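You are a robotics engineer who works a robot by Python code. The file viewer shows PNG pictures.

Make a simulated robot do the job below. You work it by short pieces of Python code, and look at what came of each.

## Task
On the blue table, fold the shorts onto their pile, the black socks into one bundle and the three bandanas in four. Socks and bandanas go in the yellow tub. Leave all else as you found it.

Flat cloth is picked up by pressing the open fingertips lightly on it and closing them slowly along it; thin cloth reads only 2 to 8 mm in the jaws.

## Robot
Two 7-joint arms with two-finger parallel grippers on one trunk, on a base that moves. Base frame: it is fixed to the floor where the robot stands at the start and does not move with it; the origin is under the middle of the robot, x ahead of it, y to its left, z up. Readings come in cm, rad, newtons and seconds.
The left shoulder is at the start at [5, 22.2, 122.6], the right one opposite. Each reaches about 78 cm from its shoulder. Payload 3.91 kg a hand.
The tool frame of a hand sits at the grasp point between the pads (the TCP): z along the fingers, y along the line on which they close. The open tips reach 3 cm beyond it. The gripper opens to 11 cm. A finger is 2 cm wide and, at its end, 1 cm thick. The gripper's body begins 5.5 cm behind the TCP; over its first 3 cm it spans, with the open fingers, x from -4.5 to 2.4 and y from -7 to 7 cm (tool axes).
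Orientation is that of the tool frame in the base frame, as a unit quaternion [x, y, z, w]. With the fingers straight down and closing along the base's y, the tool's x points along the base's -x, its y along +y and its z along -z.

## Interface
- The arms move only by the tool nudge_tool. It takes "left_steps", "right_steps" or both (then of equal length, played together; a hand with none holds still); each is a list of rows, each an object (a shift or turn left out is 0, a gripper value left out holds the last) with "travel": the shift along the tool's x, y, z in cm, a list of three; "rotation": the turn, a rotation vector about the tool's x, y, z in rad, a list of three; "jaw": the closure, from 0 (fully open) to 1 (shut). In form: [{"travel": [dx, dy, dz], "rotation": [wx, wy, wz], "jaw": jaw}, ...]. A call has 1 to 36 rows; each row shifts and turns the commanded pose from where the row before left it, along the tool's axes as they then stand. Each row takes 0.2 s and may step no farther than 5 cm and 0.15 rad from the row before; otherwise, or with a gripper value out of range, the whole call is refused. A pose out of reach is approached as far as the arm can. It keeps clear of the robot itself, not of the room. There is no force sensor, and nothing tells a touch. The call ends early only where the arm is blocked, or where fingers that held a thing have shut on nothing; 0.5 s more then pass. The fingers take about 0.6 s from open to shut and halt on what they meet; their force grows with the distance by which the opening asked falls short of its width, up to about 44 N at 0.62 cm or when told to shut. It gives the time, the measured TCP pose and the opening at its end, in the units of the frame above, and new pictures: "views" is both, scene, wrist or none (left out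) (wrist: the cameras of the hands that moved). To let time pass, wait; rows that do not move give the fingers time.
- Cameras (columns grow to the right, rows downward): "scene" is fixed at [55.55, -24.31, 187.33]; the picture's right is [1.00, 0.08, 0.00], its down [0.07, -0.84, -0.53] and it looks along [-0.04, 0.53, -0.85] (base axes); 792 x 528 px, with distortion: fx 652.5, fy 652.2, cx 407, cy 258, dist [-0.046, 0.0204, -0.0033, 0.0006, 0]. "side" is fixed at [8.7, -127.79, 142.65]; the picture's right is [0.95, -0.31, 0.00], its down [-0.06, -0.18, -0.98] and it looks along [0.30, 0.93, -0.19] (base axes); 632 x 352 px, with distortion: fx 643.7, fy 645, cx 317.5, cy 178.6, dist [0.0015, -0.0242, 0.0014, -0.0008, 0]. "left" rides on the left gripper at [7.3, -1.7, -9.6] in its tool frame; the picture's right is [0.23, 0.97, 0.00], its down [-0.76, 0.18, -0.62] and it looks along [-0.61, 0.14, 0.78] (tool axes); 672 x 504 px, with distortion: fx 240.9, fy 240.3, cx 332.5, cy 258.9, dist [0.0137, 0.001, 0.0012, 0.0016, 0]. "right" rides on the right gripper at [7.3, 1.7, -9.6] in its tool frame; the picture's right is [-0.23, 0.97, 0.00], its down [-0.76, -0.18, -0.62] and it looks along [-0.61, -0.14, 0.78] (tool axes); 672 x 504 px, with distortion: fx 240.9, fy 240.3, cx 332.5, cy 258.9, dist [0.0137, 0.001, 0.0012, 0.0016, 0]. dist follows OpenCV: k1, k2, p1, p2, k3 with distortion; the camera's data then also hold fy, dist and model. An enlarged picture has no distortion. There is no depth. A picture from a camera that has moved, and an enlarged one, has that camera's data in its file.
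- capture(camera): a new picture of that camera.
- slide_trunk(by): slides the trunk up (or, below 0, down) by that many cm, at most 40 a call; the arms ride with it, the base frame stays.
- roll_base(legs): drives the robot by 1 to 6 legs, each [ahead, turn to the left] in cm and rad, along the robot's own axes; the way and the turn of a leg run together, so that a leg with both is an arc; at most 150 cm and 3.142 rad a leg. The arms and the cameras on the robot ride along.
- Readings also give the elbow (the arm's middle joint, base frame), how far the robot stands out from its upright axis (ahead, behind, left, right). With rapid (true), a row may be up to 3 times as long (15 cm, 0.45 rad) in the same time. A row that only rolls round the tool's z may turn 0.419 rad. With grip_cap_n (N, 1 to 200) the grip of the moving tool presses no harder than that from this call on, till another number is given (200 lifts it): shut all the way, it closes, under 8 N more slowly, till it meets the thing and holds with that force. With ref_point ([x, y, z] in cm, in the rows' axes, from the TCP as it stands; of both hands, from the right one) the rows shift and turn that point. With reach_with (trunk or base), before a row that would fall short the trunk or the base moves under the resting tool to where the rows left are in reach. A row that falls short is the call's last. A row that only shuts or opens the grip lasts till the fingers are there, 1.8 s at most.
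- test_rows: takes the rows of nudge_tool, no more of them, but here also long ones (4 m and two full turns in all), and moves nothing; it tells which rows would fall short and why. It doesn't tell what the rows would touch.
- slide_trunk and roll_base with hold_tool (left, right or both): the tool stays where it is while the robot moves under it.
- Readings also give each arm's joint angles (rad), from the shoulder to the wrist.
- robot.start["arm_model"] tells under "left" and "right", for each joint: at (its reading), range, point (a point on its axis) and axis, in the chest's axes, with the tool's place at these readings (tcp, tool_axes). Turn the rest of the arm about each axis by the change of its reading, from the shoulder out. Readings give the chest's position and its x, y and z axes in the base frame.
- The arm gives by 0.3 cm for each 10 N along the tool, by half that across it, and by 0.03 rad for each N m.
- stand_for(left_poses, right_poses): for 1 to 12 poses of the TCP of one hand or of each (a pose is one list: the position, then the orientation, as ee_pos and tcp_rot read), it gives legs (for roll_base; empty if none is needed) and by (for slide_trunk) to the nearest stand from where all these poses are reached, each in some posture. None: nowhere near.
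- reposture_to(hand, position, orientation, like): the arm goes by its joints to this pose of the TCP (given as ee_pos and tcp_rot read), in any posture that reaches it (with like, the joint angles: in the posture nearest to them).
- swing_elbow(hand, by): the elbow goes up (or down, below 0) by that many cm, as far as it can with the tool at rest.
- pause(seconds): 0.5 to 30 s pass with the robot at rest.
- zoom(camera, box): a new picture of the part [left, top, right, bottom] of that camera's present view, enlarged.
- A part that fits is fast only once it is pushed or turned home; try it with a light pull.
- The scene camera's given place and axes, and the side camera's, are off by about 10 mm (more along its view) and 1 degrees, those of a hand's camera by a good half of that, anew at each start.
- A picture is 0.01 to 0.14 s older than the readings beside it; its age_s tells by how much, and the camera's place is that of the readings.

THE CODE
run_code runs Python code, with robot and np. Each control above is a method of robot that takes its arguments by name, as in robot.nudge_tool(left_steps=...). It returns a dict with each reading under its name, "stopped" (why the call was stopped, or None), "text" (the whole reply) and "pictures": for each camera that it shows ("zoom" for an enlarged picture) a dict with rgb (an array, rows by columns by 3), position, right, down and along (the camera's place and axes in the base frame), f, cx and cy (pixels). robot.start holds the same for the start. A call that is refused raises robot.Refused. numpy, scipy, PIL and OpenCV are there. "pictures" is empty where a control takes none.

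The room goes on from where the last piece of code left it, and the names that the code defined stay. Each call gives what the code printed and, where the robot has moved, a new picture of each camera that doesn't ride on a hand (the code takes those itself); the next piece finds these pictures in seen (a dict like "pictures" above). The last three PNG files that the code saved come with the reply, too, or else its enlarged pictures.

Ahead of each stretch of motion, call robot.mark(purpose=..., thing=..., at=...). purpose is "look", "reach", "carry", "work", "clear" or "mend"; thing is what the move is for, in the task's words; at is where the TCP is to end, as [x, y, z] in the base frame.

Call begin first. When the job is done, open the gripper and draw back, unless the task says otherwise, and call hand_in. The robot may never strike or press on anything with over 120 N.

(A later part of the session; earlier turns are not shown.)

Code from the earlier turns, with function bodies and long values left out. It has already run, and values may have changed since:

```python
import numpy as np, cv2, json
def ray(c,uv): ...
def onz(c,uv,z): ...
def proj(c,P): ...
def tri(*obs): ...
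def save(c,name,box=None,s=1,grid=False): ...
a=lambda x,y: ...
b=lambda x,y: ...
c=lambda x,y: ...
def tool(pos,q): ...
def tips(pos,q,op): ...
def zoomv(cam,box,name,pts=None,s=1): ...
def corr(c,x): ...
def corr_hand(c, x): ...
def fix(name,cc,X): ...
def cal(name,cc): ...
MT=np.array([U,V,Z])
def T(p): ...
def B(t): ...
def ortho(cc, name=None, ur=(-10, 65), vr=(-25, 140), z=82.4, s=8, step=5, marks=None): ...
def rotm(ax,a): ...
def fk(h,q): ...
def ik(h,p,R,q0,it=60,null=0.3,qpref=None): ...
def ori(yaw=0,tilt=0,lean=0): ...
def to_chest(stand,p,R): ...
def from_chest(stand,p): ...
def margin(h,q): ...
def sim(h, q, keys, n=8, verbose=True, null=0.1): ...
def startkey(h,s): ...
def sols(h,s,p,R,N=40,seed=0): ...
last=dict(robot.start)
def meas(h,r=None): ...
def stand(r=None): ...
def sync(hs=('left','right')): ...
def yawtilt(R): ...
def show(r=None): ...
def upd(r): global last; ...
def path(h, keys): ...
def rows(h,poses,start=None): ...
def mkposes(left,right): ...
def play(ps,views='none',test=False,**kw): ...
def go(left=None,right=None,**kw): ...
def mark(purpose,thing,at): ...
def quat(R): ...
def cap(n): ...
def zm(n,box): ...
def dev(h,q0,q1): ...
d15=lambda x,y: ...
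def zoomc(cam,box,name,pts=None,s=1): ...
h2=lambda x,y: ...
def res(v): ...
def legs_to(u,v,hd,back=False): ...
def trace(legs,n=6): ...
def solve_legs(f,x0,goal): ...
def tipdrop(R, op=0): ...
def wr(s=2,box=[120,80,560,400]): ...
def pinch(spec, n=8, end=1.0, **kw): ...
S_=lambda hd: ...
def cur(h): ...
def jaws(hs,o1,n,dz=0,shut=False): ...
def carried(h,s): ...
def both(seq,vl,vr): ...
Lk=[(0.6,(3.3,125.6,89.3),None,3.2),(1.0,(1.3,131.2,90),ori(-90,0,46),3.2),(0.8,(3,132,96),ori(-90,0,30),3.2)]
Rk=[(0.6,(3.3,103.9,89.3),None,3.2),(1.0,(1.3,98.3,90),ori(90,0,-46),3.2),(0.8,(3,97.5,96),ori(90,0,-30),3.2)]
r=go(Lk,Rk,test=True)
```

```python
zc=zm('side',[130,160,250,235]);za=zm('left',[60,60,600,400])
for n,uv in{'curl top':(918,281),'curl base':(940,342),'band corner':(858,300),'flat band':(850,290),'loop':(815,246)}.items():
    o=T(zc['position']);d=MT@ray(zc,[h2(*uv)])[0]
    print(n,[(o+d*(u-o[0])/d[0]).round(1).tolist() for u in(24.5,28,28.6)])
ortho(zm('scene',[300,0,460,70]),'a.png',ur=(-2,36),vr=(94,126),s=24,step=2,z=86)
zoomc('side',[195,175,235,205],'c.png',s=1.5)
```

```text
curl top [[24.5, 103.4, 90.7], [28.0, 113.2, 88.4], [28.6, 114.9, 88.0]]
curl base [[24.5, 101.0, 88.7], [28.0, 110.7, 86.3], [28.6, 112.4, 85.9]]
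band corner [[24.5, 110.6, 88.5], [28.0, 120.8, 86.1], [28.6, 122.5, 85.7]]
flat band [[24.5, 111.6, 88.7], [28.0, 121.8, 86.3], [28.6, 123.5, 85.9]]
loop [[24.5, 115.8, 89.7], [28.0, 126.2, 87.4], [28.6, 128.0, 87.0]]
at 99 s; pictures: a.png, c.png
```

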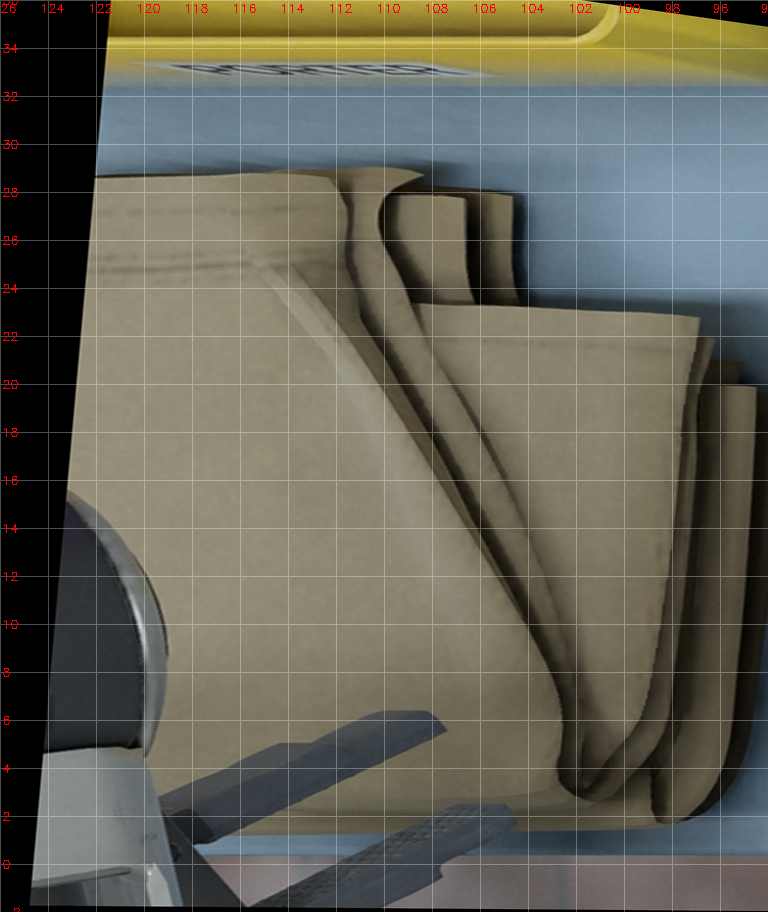

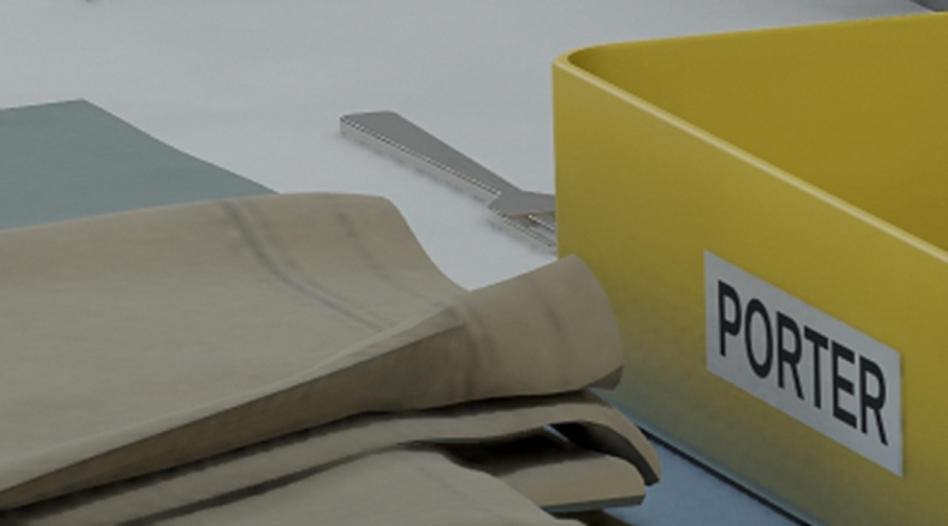

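```python
Lk=[(1.4,(22,123,94.5),ori(-90,0,30),0),(0.8,(26,119,89.2),None,0),(1.8,(26,109.5,88.8),None,0),(0.8,(24,109,94),None,0)]
Rk=[(2.0,(4,84,101),ori(70,0,-15),6)]
r=go(Lk,Rk,test=True)
if 'every row' in r['text']:
    mark('mend','shorts',(24,109,94))
    go(Lk,Rk);show()
    ortho(zm('scene',[300,0,460,70]),'a.png',ur=(-2,36),vr=(94,126),s=24,step=2,z=86)
    save(cap('left'),'b.png',s=1.5)
    zoomc('side',[130,160,250,235],'c.png',s=2)
```

```text
left 24 rows, max step 4.1 0.000
right 24 rows, max step 2.1 0.064
right hand would fall short: row 4, 5, 6, 7 (row 4: joint 4 at its end (1 is at the shoulder); short by 1.1 cm and 0.035 rad; the last pose is in reach with the trunk moved by -5.0 cm; with reach_with the robot looks for a place from which the rows are in reach)
at 99 s; pictures: scene, side
```

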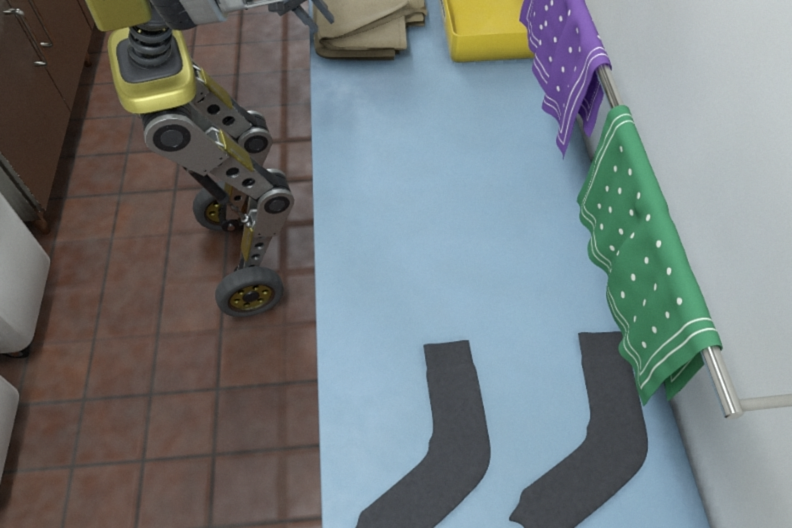

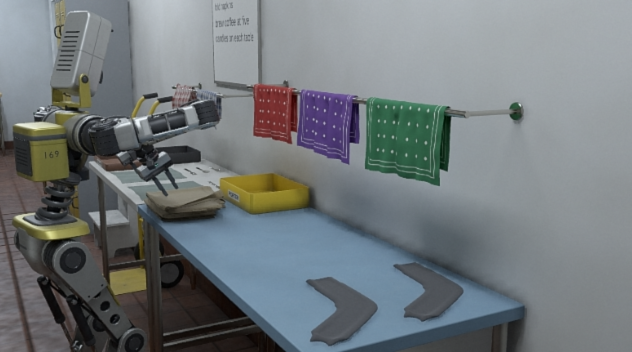

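```python
Rk=[(2.2,(16,88,99),ori(75,15,0),5)]
r=go(Lk,Rk,test=True)
if 'every row' in r['text']:
    mark('mend','shorts',(24,109,94))
    go(Lk,Rk);show()
    ortho(zm('scene',[300,0,460,70]),'a.png',ur=(-2,36),vr=(94,126),s=24,step=2,z=86)
    save(cap('left'),'b.png',s=1.5)
    zoomc('side',[130,160,250,235],'c.png',s=2)
```

```text
left 24 rows, max step 4.1 0.000
right 24 rows, max step 2.2 0.083
every row is in reach
left at [ 23.97 109.09  94.01] ytl [-90.   0.  30.] open 0.0 d [-0.03  0.09  0.01] q [ 1.52  0.15 -1.69  1.39  1.09 -1.16 -0.47] elb [ -3. 131. 114.]
right at [15.95 88.03 99.01] ytl [75. 15. -0.] open 5.13 d [-0.05  0.03  0.01] q [ 1.82  1.1  -1.82  2.02  1.69 -1.24 -0.13] elb [  2.  57. 119.]
stand [-30.2  98.4  15.4 116. ] t 104.4 out [58.0, 29.0, 31.0, 54.0]
at 104 s; pictures: scene, side, a.png, b.png, c.png
```

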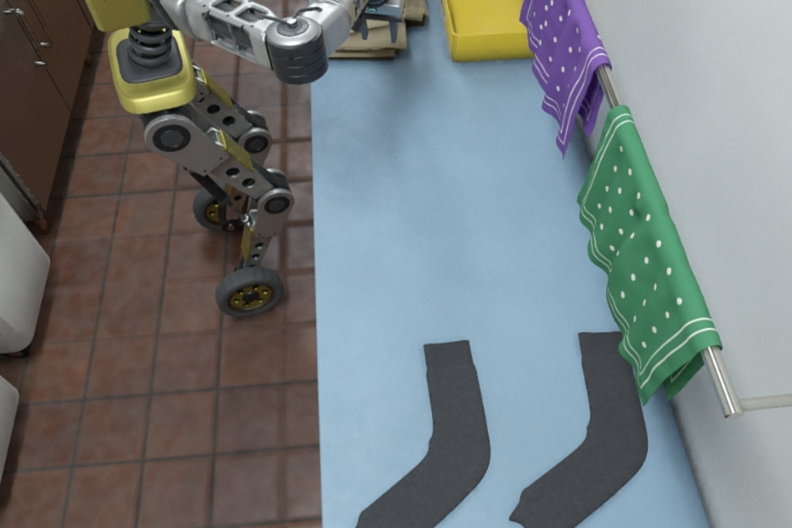

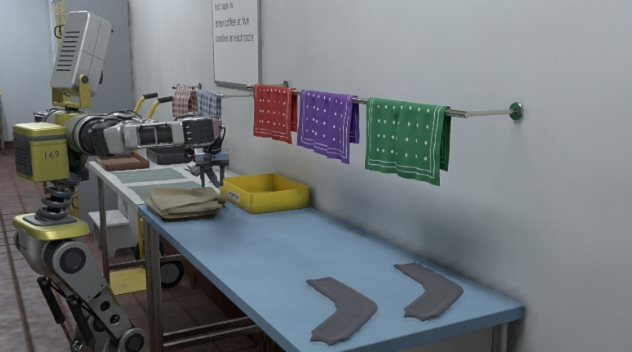

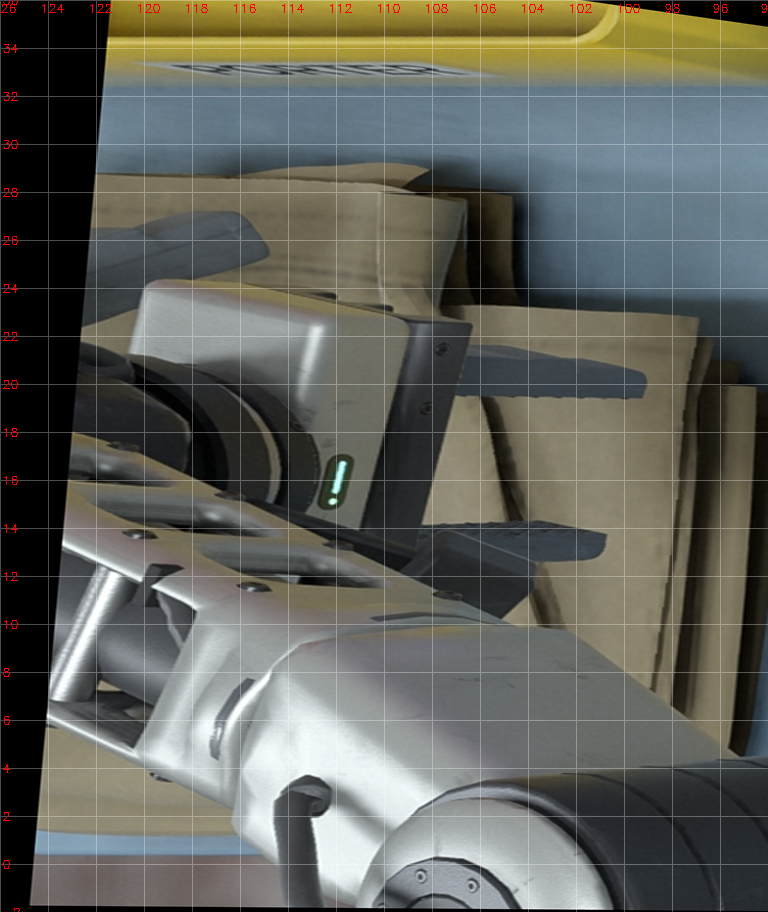

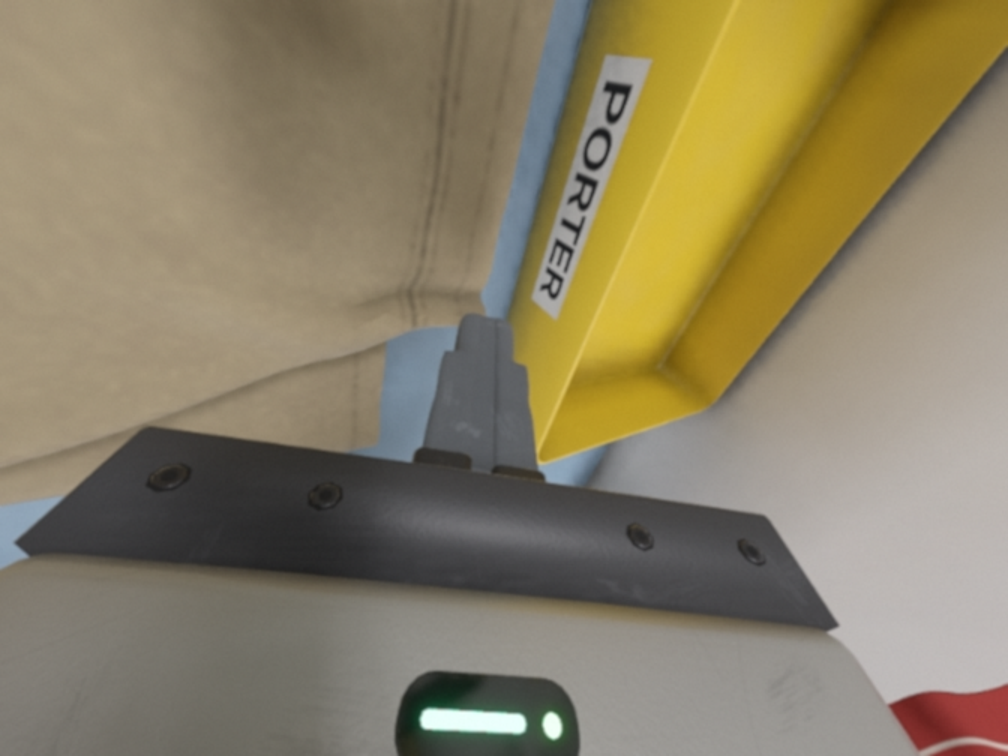

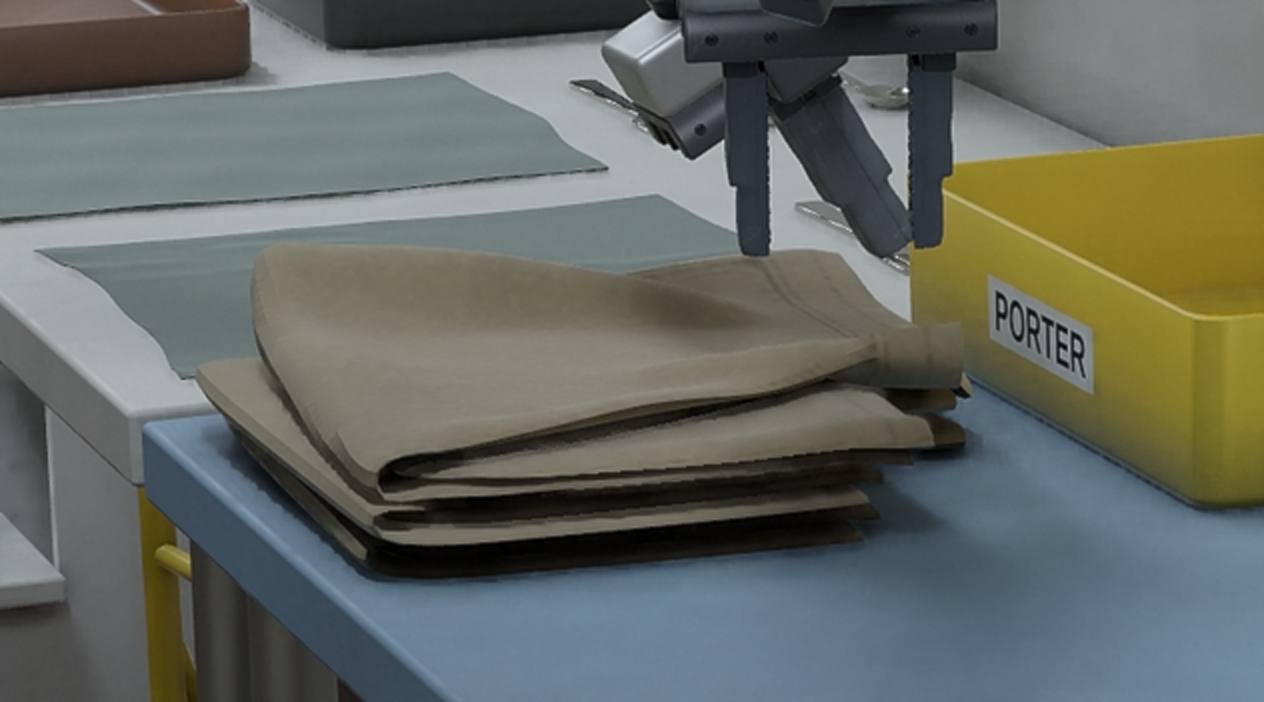

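```python
save(cap('right'),'a.png',s=1.5)
ortho(cap('left'),'b.png',ur=(-4,36),vr=(94,134),s=22,step=2,z=86)
zoomc('side',[140,175,205,215],'c.png',s=2)
```

```text
at 104 s; pictures: a.png, b.png, c.png
```

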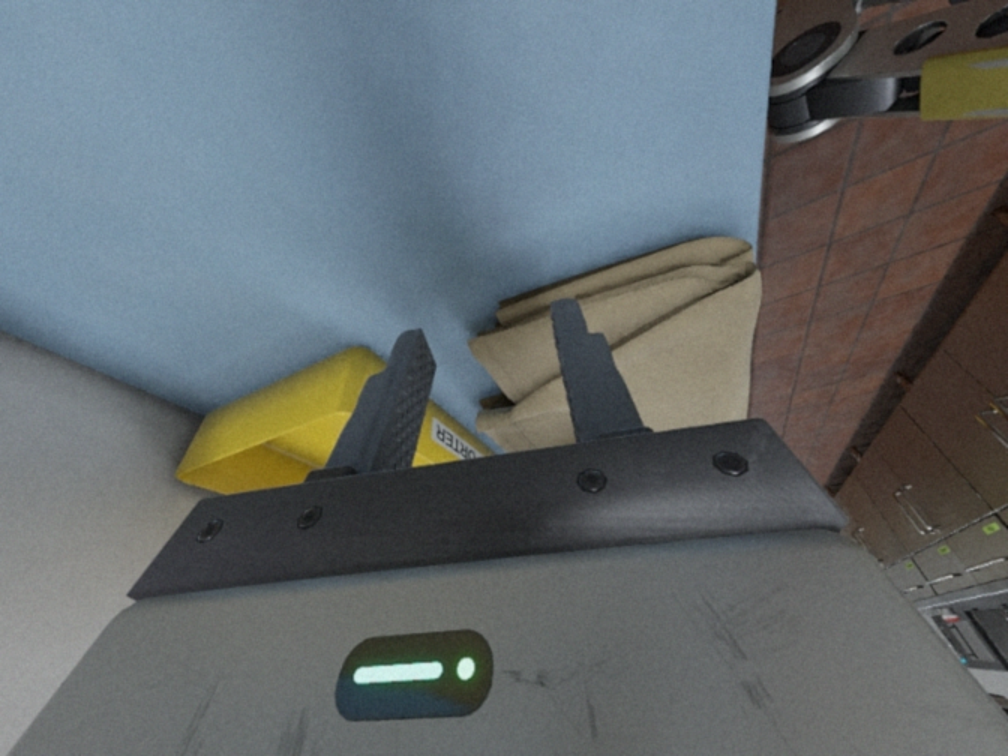

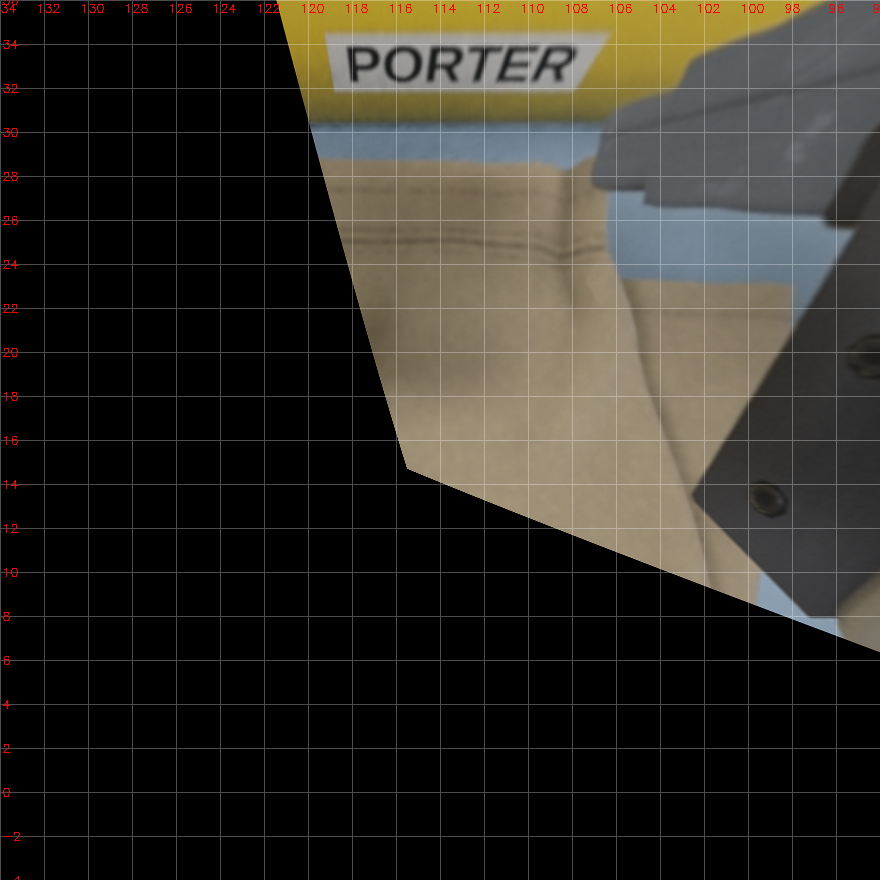

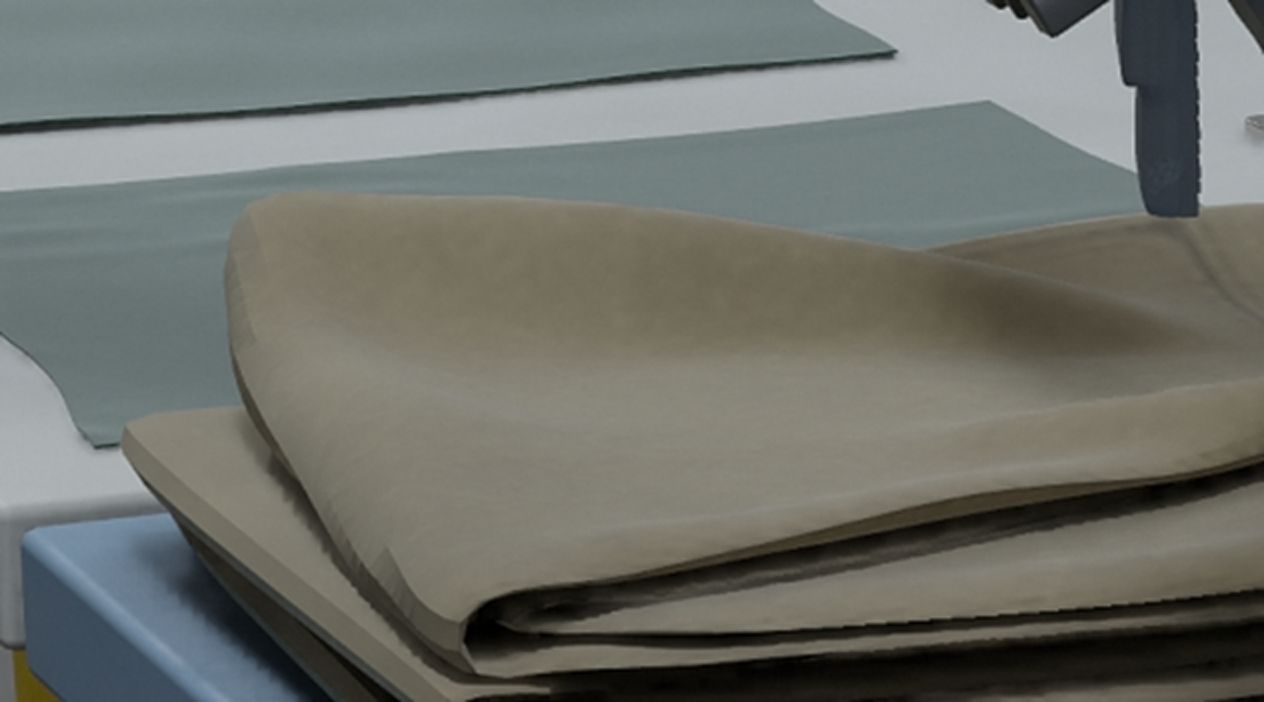

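```python
Lk=[(0.8,(19,115,97),ori(-90,0,20),0),(1.0,(10,122,98),ori(-90,0,5),0)]
mark('mend','shorts',(10,122,98))
go(Lk,None);show()
Lq=cap('left');save(Lq,'a.png',s=1.5)
ortho(Lq,'b.png',ur=(-4,36),vr=(100,134),s=22,step=2,z=86)
zoomc('side',[130,160,250,235],'c.png',s=2)
```

```text
left at [  9.96 121.99  98.01] ytl [-90.  -0.   5.] open 0.0 d [-0.04 -0.01  0.01] q [ 1.63  0.64 -1.61  1.8   1.54 -1.5  -0.67] elb [-11. 143. 117.]
right at [15.95 88.02 99.01] ytl [75. 15. -0.] open 5.13 d [-0.05  0.02  0.01] q [ 1.82  1.1  -1.82  2.02  1.7  -1.24 -0.13] elb [  2.  57. 119.]
stand [-30.2  98.4  15.4 115.9] t 106.6 out [50.0, 29.0, 44.0, 54.0]
at 107 s; pictures: scene, side, a.png, b.png, c.png
```

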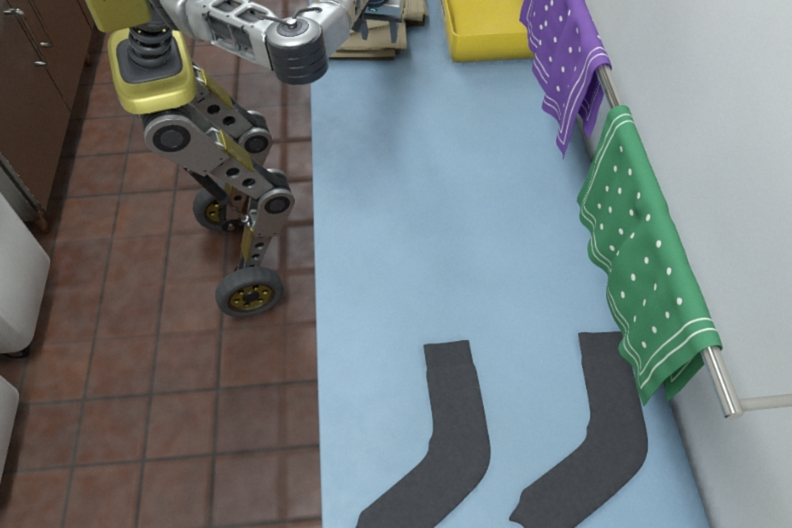

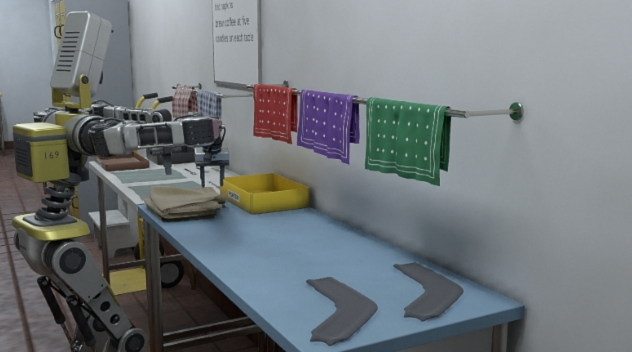

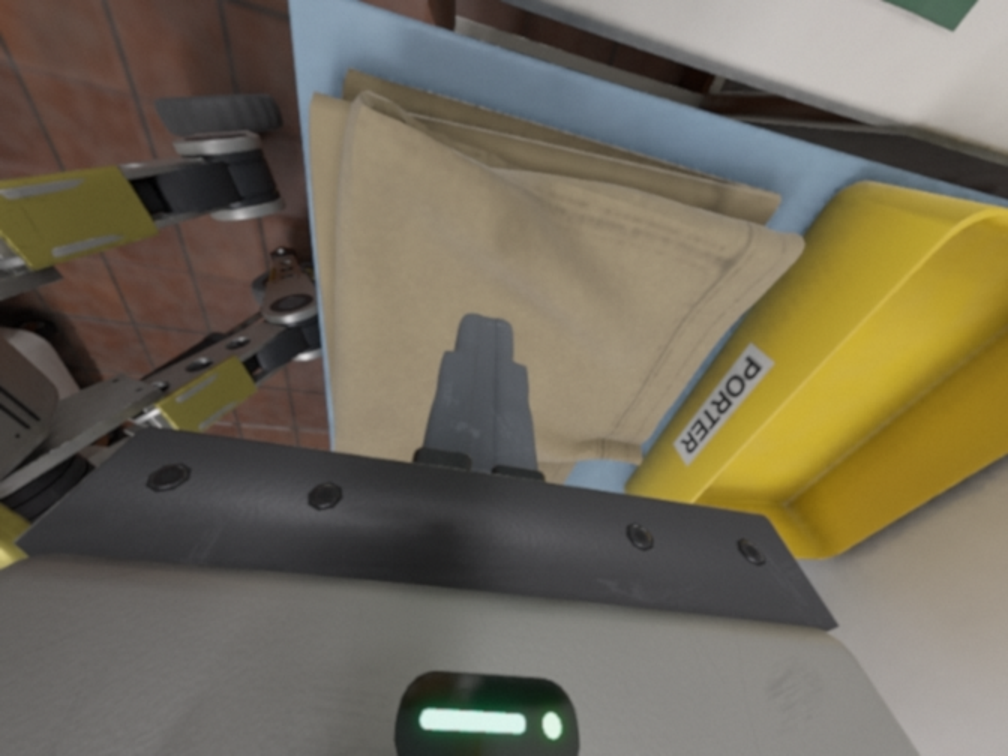

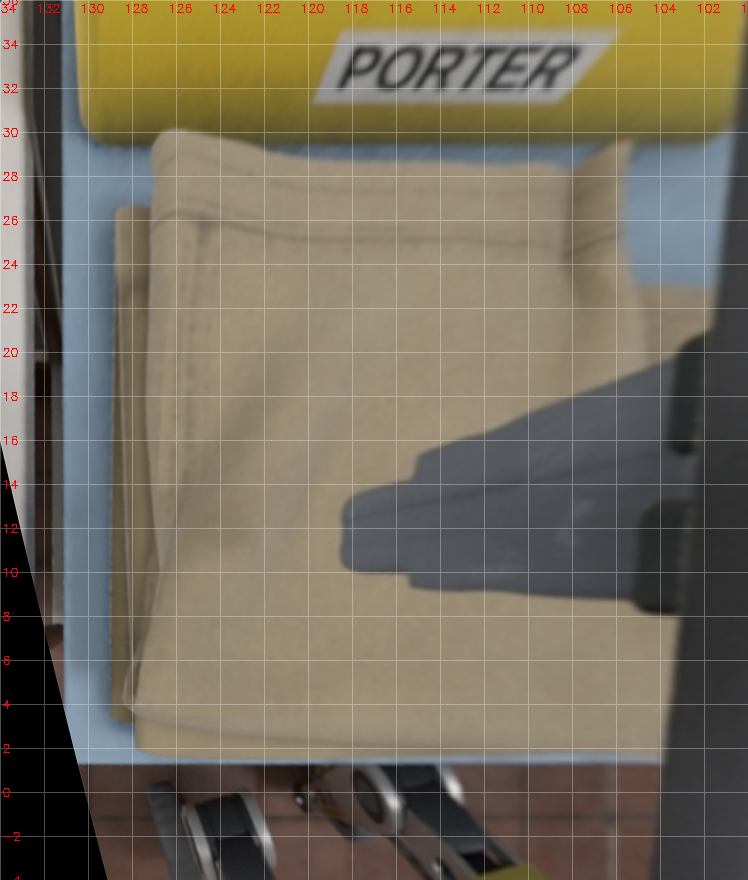

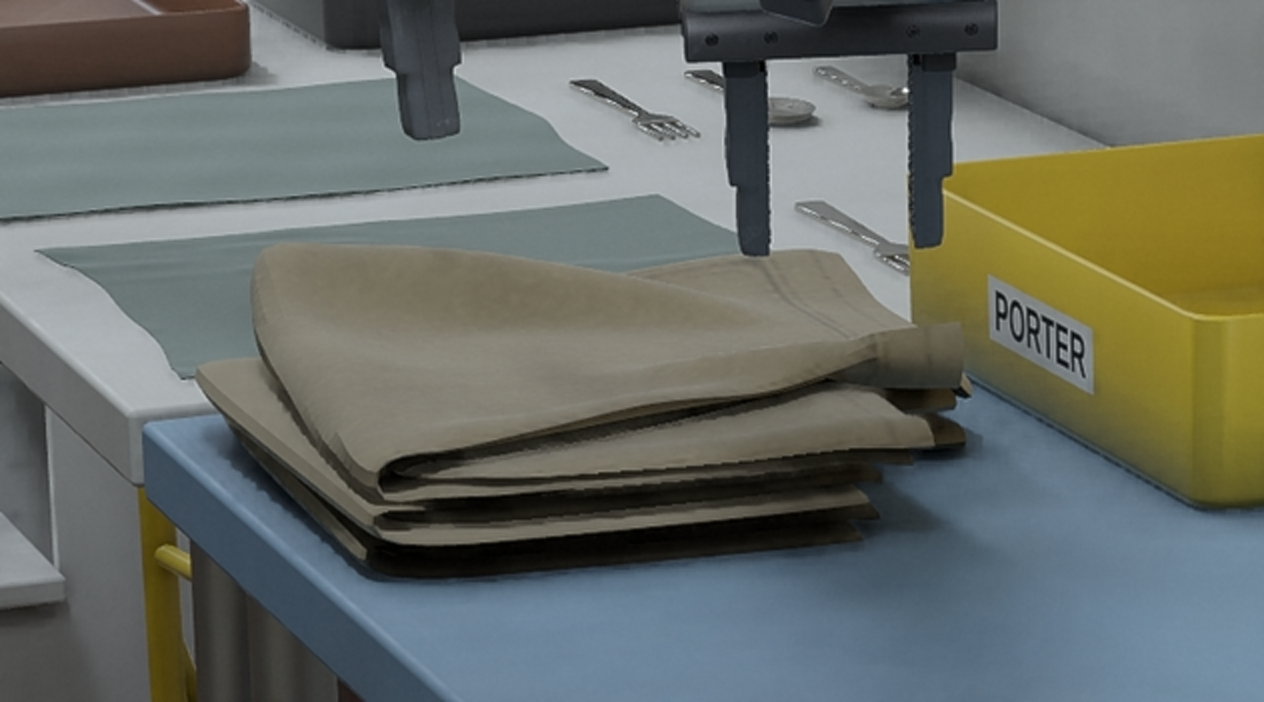

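```python
Lk=[(1.2,(23,120,91.5),ori(-90,0,12),0),(0.8,(24.6,120,87.9),None,0)]
mark('mend','shorts',(24.6,122.3,87.9))
go(Lk,None);show()
```

```text
left at [ 24.57 119.99  88.91] ytl [-90.  -0.  12.] open 0.0 d [-0.03 -0.01  1.01] q [ 1.44  0.23 -1.64  1.05  1.39 -1.24 -0.98] elb [ -4. 133. 112.]
right at [15.81 88.   99.08] ytl [75. 15. -0.] open 5.13 d [-0.19  0.    0.08] q [ 1.82  1.1  -1.82  2.02  1.7  -1.24 -0.13] elb [  2.  58. 119.]
stand [-30.2  98.4  15.4 115.9] t 108.9 out [63.0, 29.0, 34.0, 54.0]
at 109 s; pictures: scene, side
```

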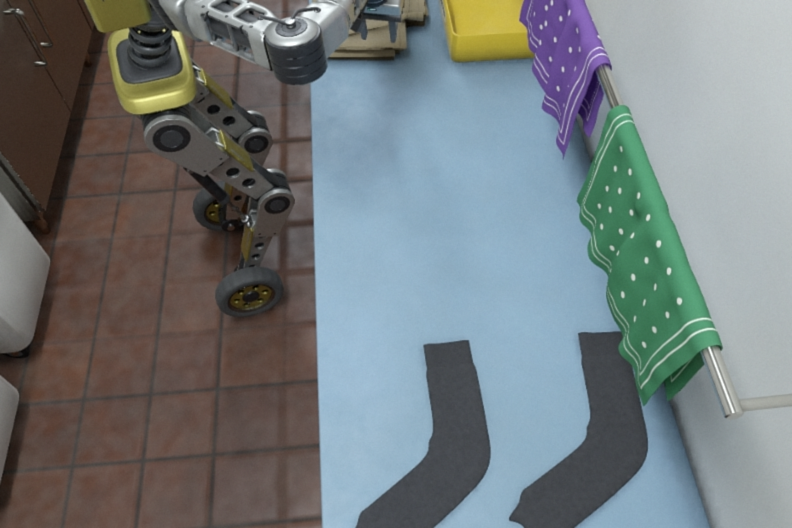

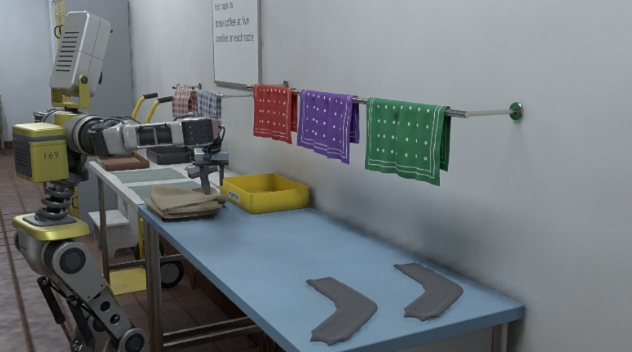

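```python
Lk=[(0.4,(24.6,120,88.75),None,0),(1.2,(24.4,122.4,88.75),None,0),(0.6,(23.5,122.5,92),None,0)]
go(Lk,None);show()
Lq=cap('left');save(Lq,'a.png',s=1.5)
zoomc('side',[130,160,250,235],'c.png',s=2)
```

```text
left at [ 23.47 122.56  92.07] ytl [-90.  -0.  12.] open 0.0 d [-0.03  0.06  0.07] q [ 1.5   0.33 -1.64  1.17  1.42 -1.29 -0.98] elb [ -6. 136. 114.]
right at [15.95 88.03 99.02] ytl [75. 15. -0.] open 5.13 d [-0.05  0.03  0.02] q [ 1.82  1.1  -1.82  2.02  1.69 -1.24 -0.13] elb [  2.  58. 119.]
stand [-30.2  98.4  15.4 116. ] t 111.4 out [63.0, 29.0, 37.0, 54.0]
at 111 s; pictures: scene, side, a.png, c.png
```

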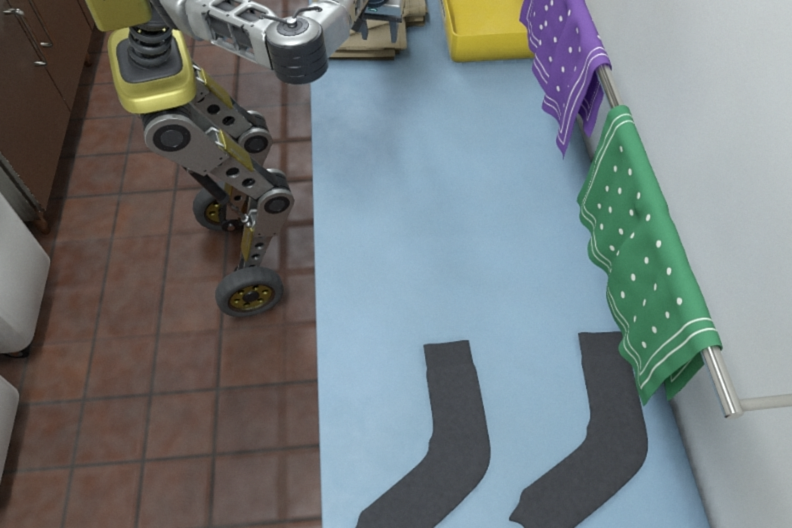

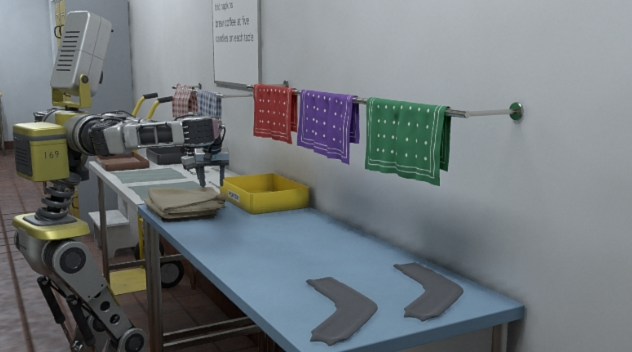

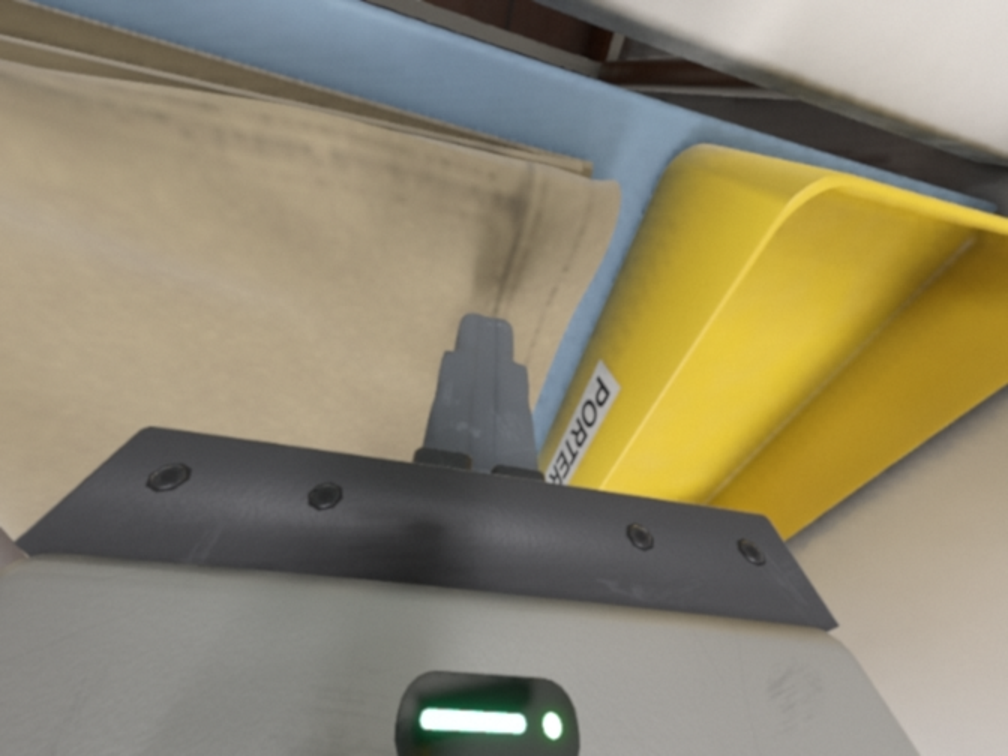

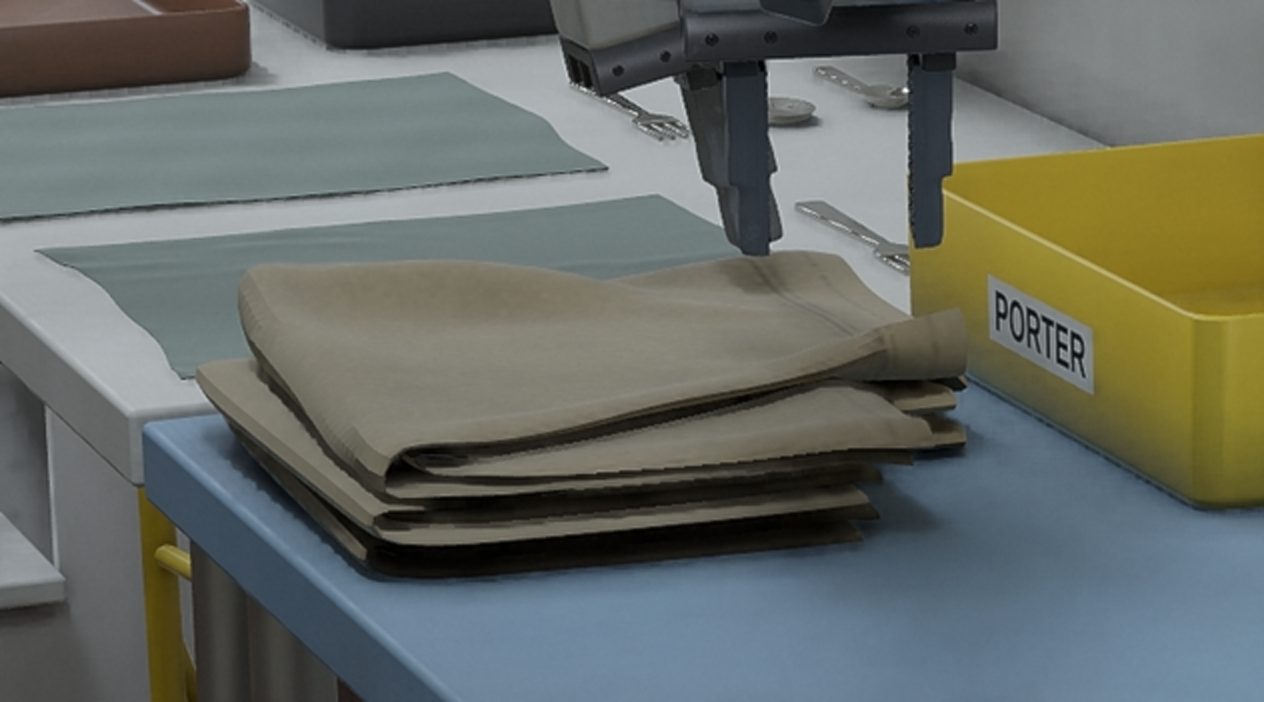

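```python
Lk=[(1.4,(9.5,123.3,94.5),ori(-90,0,0),6.5),(0.9,(8.2,124.6,89.55),None,6.5),(0.3,(8.2,124.7,89.5),None,6.5)]
mark('mend','shorts',(8.2,124.7,89.5))
go(Lk,None);show()
mark('clear','shorts',(12,120,100))
go([(0.6,(8.2,124.7,93),None,6.5),(1.4,(13,119,100),ori(-58,8,0),5)],None);show()
Lq=cap('left');save(Lq,'a.png',s=1.5)
zoomc('side',[130,160,250,235],'c.png',s=2)
```

```text
left at [  8.2  124.64  89.68] ytl [-90.   0.  -0.] open 6.5 d [-0.   -0.06  0.18] q [ 1.48  0.69 -1.7   1.76  1.47 -1.4  -0.75] elb [-13. 144. 114.]
right at [15.94 88.   99.02] ytl [75. 15. -0.] open 5.13 d [-0.06 -0.    0.02] q [ 1.82  1.1  -1.82  2.03  1.69 -1.24 -0.13] elb [  2.  58. 119.]
stand [-30.2  98.4  15.4 116.1] t 114.3 out [50.0, 29.0, 46.0, 54.0]
left at [ 13.02 118.97 100.01] ytl [-58.   8.   0.] open 4.94 d [ 0.02 -0.03  0.01] q [ 1.61  0.54 -1.54  1.64  1.63 -1.48 -0.18] elb [ -9. 141. 117.]
right at [15.96 88.02 99.01] ytl [75. 15. -0.] open 5.13 d [-0.04  0.02  0.01] q [ 1.81  1.1  -1.82  2.03  1.69 -1.23 -0.13] elb [  2.  58. 120.]
stand [-30.2  98.4  15.4 116.3] t 116.9 out [53.0, 29.0, 42.0, 54.0]
at 117 s; pictures: scene, side, a.png, c.png
```

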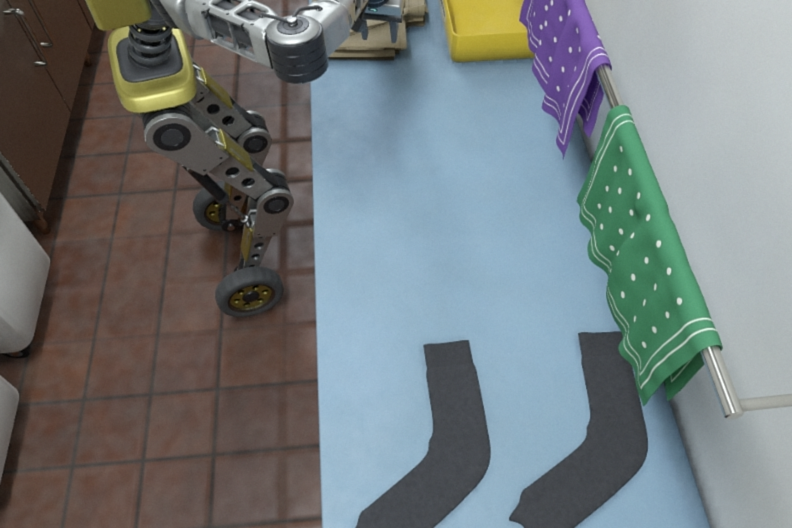

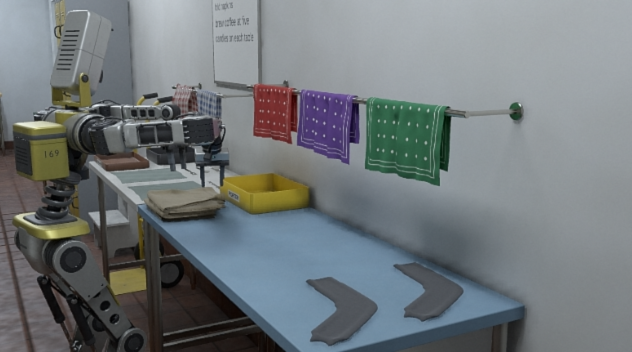

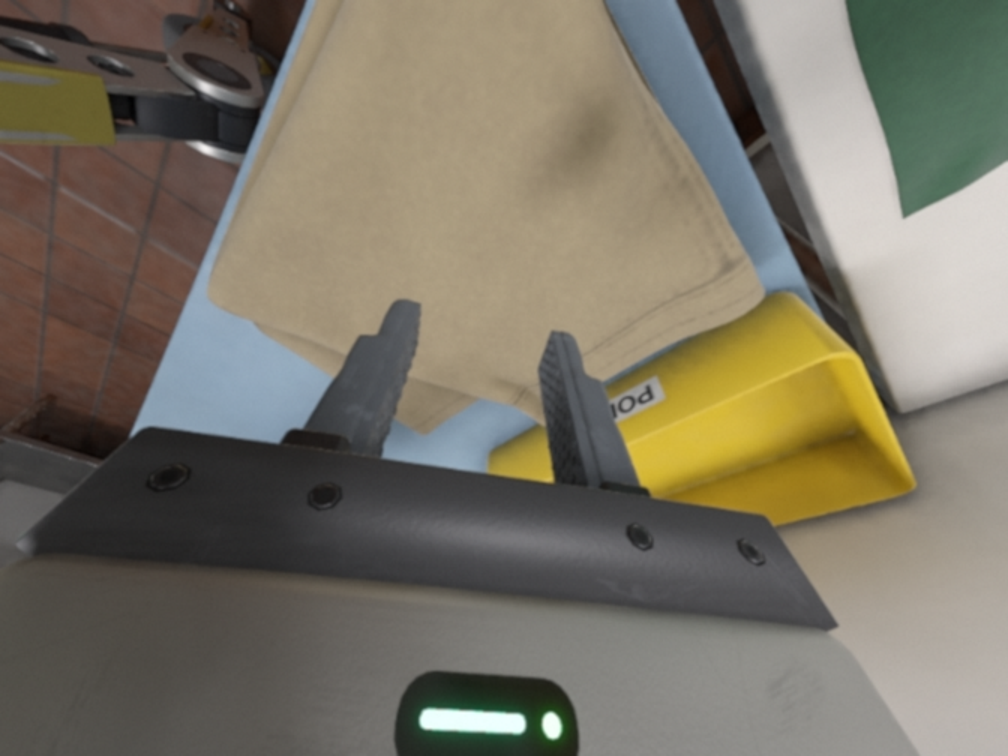

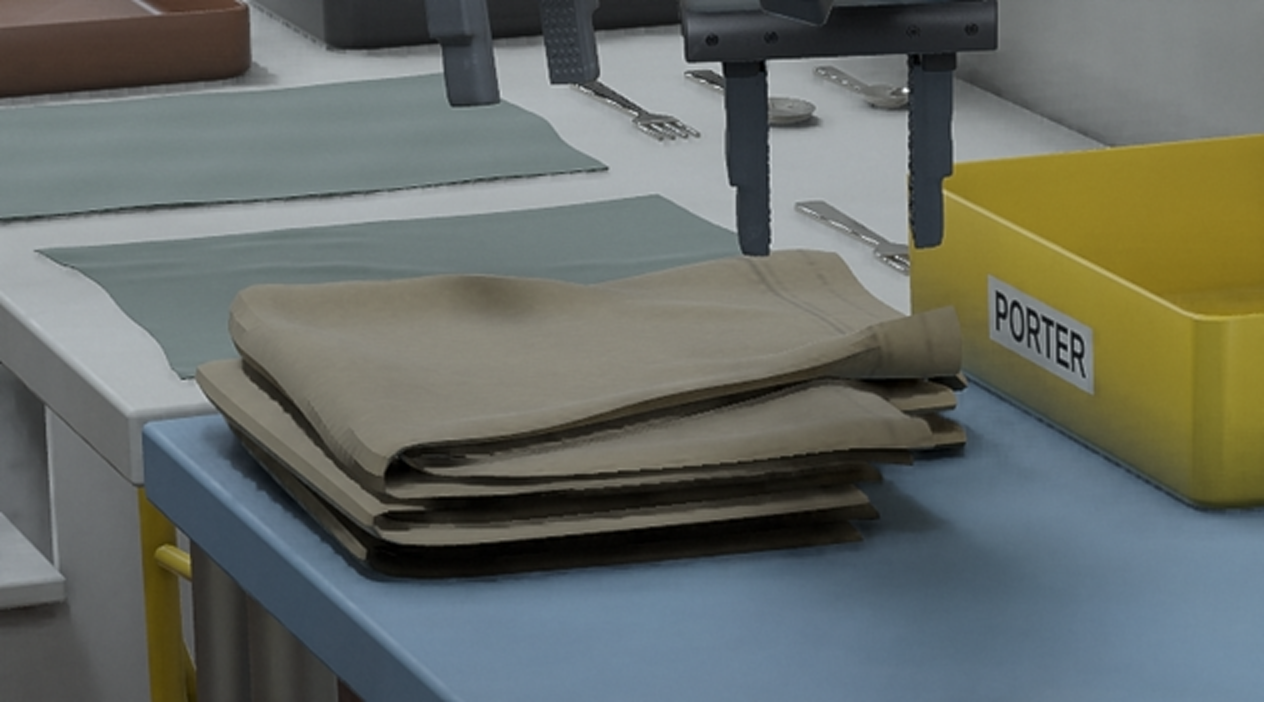

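```python
Sx=cap('scene');print('bins',T(onz(Sx,[(25,352)],0)),T(onz(Sx,[(50,258),(18,392)],60)))
ortho(zm('scene',[340,320,680,528]),'a.png',ur=(0,58),vr=(-14,28),s=18,step=2,z=82.5)
ortho(zm('side',[290,250,480,350]),'b.png',ur=(0,58),vr=(-14,28),s=18,step=2,z=82.5)
sS=(-19,28,-22,116)
sim('left',last['left_joint angles'],[carried('left',sS),(sS,(40,20,92),ori(-10,30)),(sS,(48.5,19,85),ori(0,35)),(sS,(30,18,99),ori(0,35)),(sS,(21.5,19,86),ori(0,25))],null=.03)
sim('right',last['right_joint angles'],[carried('right',sS),(sS,(31,-5,85),ori(35,25)),(sS,(14,-9,99),ori(35,25)),(sS,(7,-6,86),ori(35,15))],null=.03)
lg=solve_legs(lambda x:[[0,x[0]],[x[1],0],[18,x[2]]],[-1.8,55,1.1],np.array(sS[:3]));print(lg,trace(lg,3))
```

```text
bins [[-99.94  70.69   0.  ]] [[-63.67  63.62  60.  ]
 [-63.88  30.55  60.  ]]
l [40 20 92] q [ 1.44  0.54 -1.64  1.53  0.96 -1.28  1.32] err 0.00 marg 0.59 elb [ 23.  49. 113.] wr [ 31.  22. 108.] ext 45.1
l [48.5 19.  85. ] q [ 1.31  0.29 -1.64  0.95  0.84 -1.07  1.3 ] err 0.00 marg 0.69 elb [ 22.  42. 108.] wr [ 38.  19. 101.] ext 54.0
l [30 18 99] q [ 1.52  0.44 -1.56  1.86  0.93 -1.7   1.76] err 0.00 marg 0.31 elb [ 24.  46. 115.] wr [ 19.  18. 115.] ext 38.2
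l [21.5 19.  86. ] q [ 1.3   0.41 -1.73  1.95  0.84 -1.6   1.99] err 0.00 marg 0.31 elb [ 23.  46. 108.] wr [ 13.  19. 103.] ext 36.2
r [31 -5 85] q [ 1.38  0.49 -1.73  1.15  1.69 -0.87 -0.4 ] err 0.00 marg 0.57 elb [ -3. -16. 111.] wr [ 24. -10. 102.] ext 51.4
r [14 -9 99] q [ 1.65  1.14 -1.66  1.97  1.68 -1.11 -0.19] err 0.00 marg 0.54 elb [-19. -24. 117.] wr [  7. -14. 116.] ext 35.7
r [ 7 -6 86] q [ 1.4   1.15 -1.82  2.14  1.28 -1.02  0.05] err 0.00 marg 0.37 elb [-20. -24. 113.] wr [  3.  -9. 104.] ext 31.6
[[0.0, -1.811950736693091], [56.400472004447046, 0.0], [18.0, 1.159764271047551]] [[-30.23  98.35 -19.24]
 [-30.23  98.35 -53.84]
 [-30.23  98.35 -88.45]
 [-29.72  79.56 -88.45]
 [-29.21  60.76 -88.45]
 [-28.7   41.97 -88.45]
 [-27.4   36.15 -66.3 ]
 [-24.    31.25 -44.15]
 [-19.    28.   -22.  ]]
at 117 s; pictures: a.png, b.png
```

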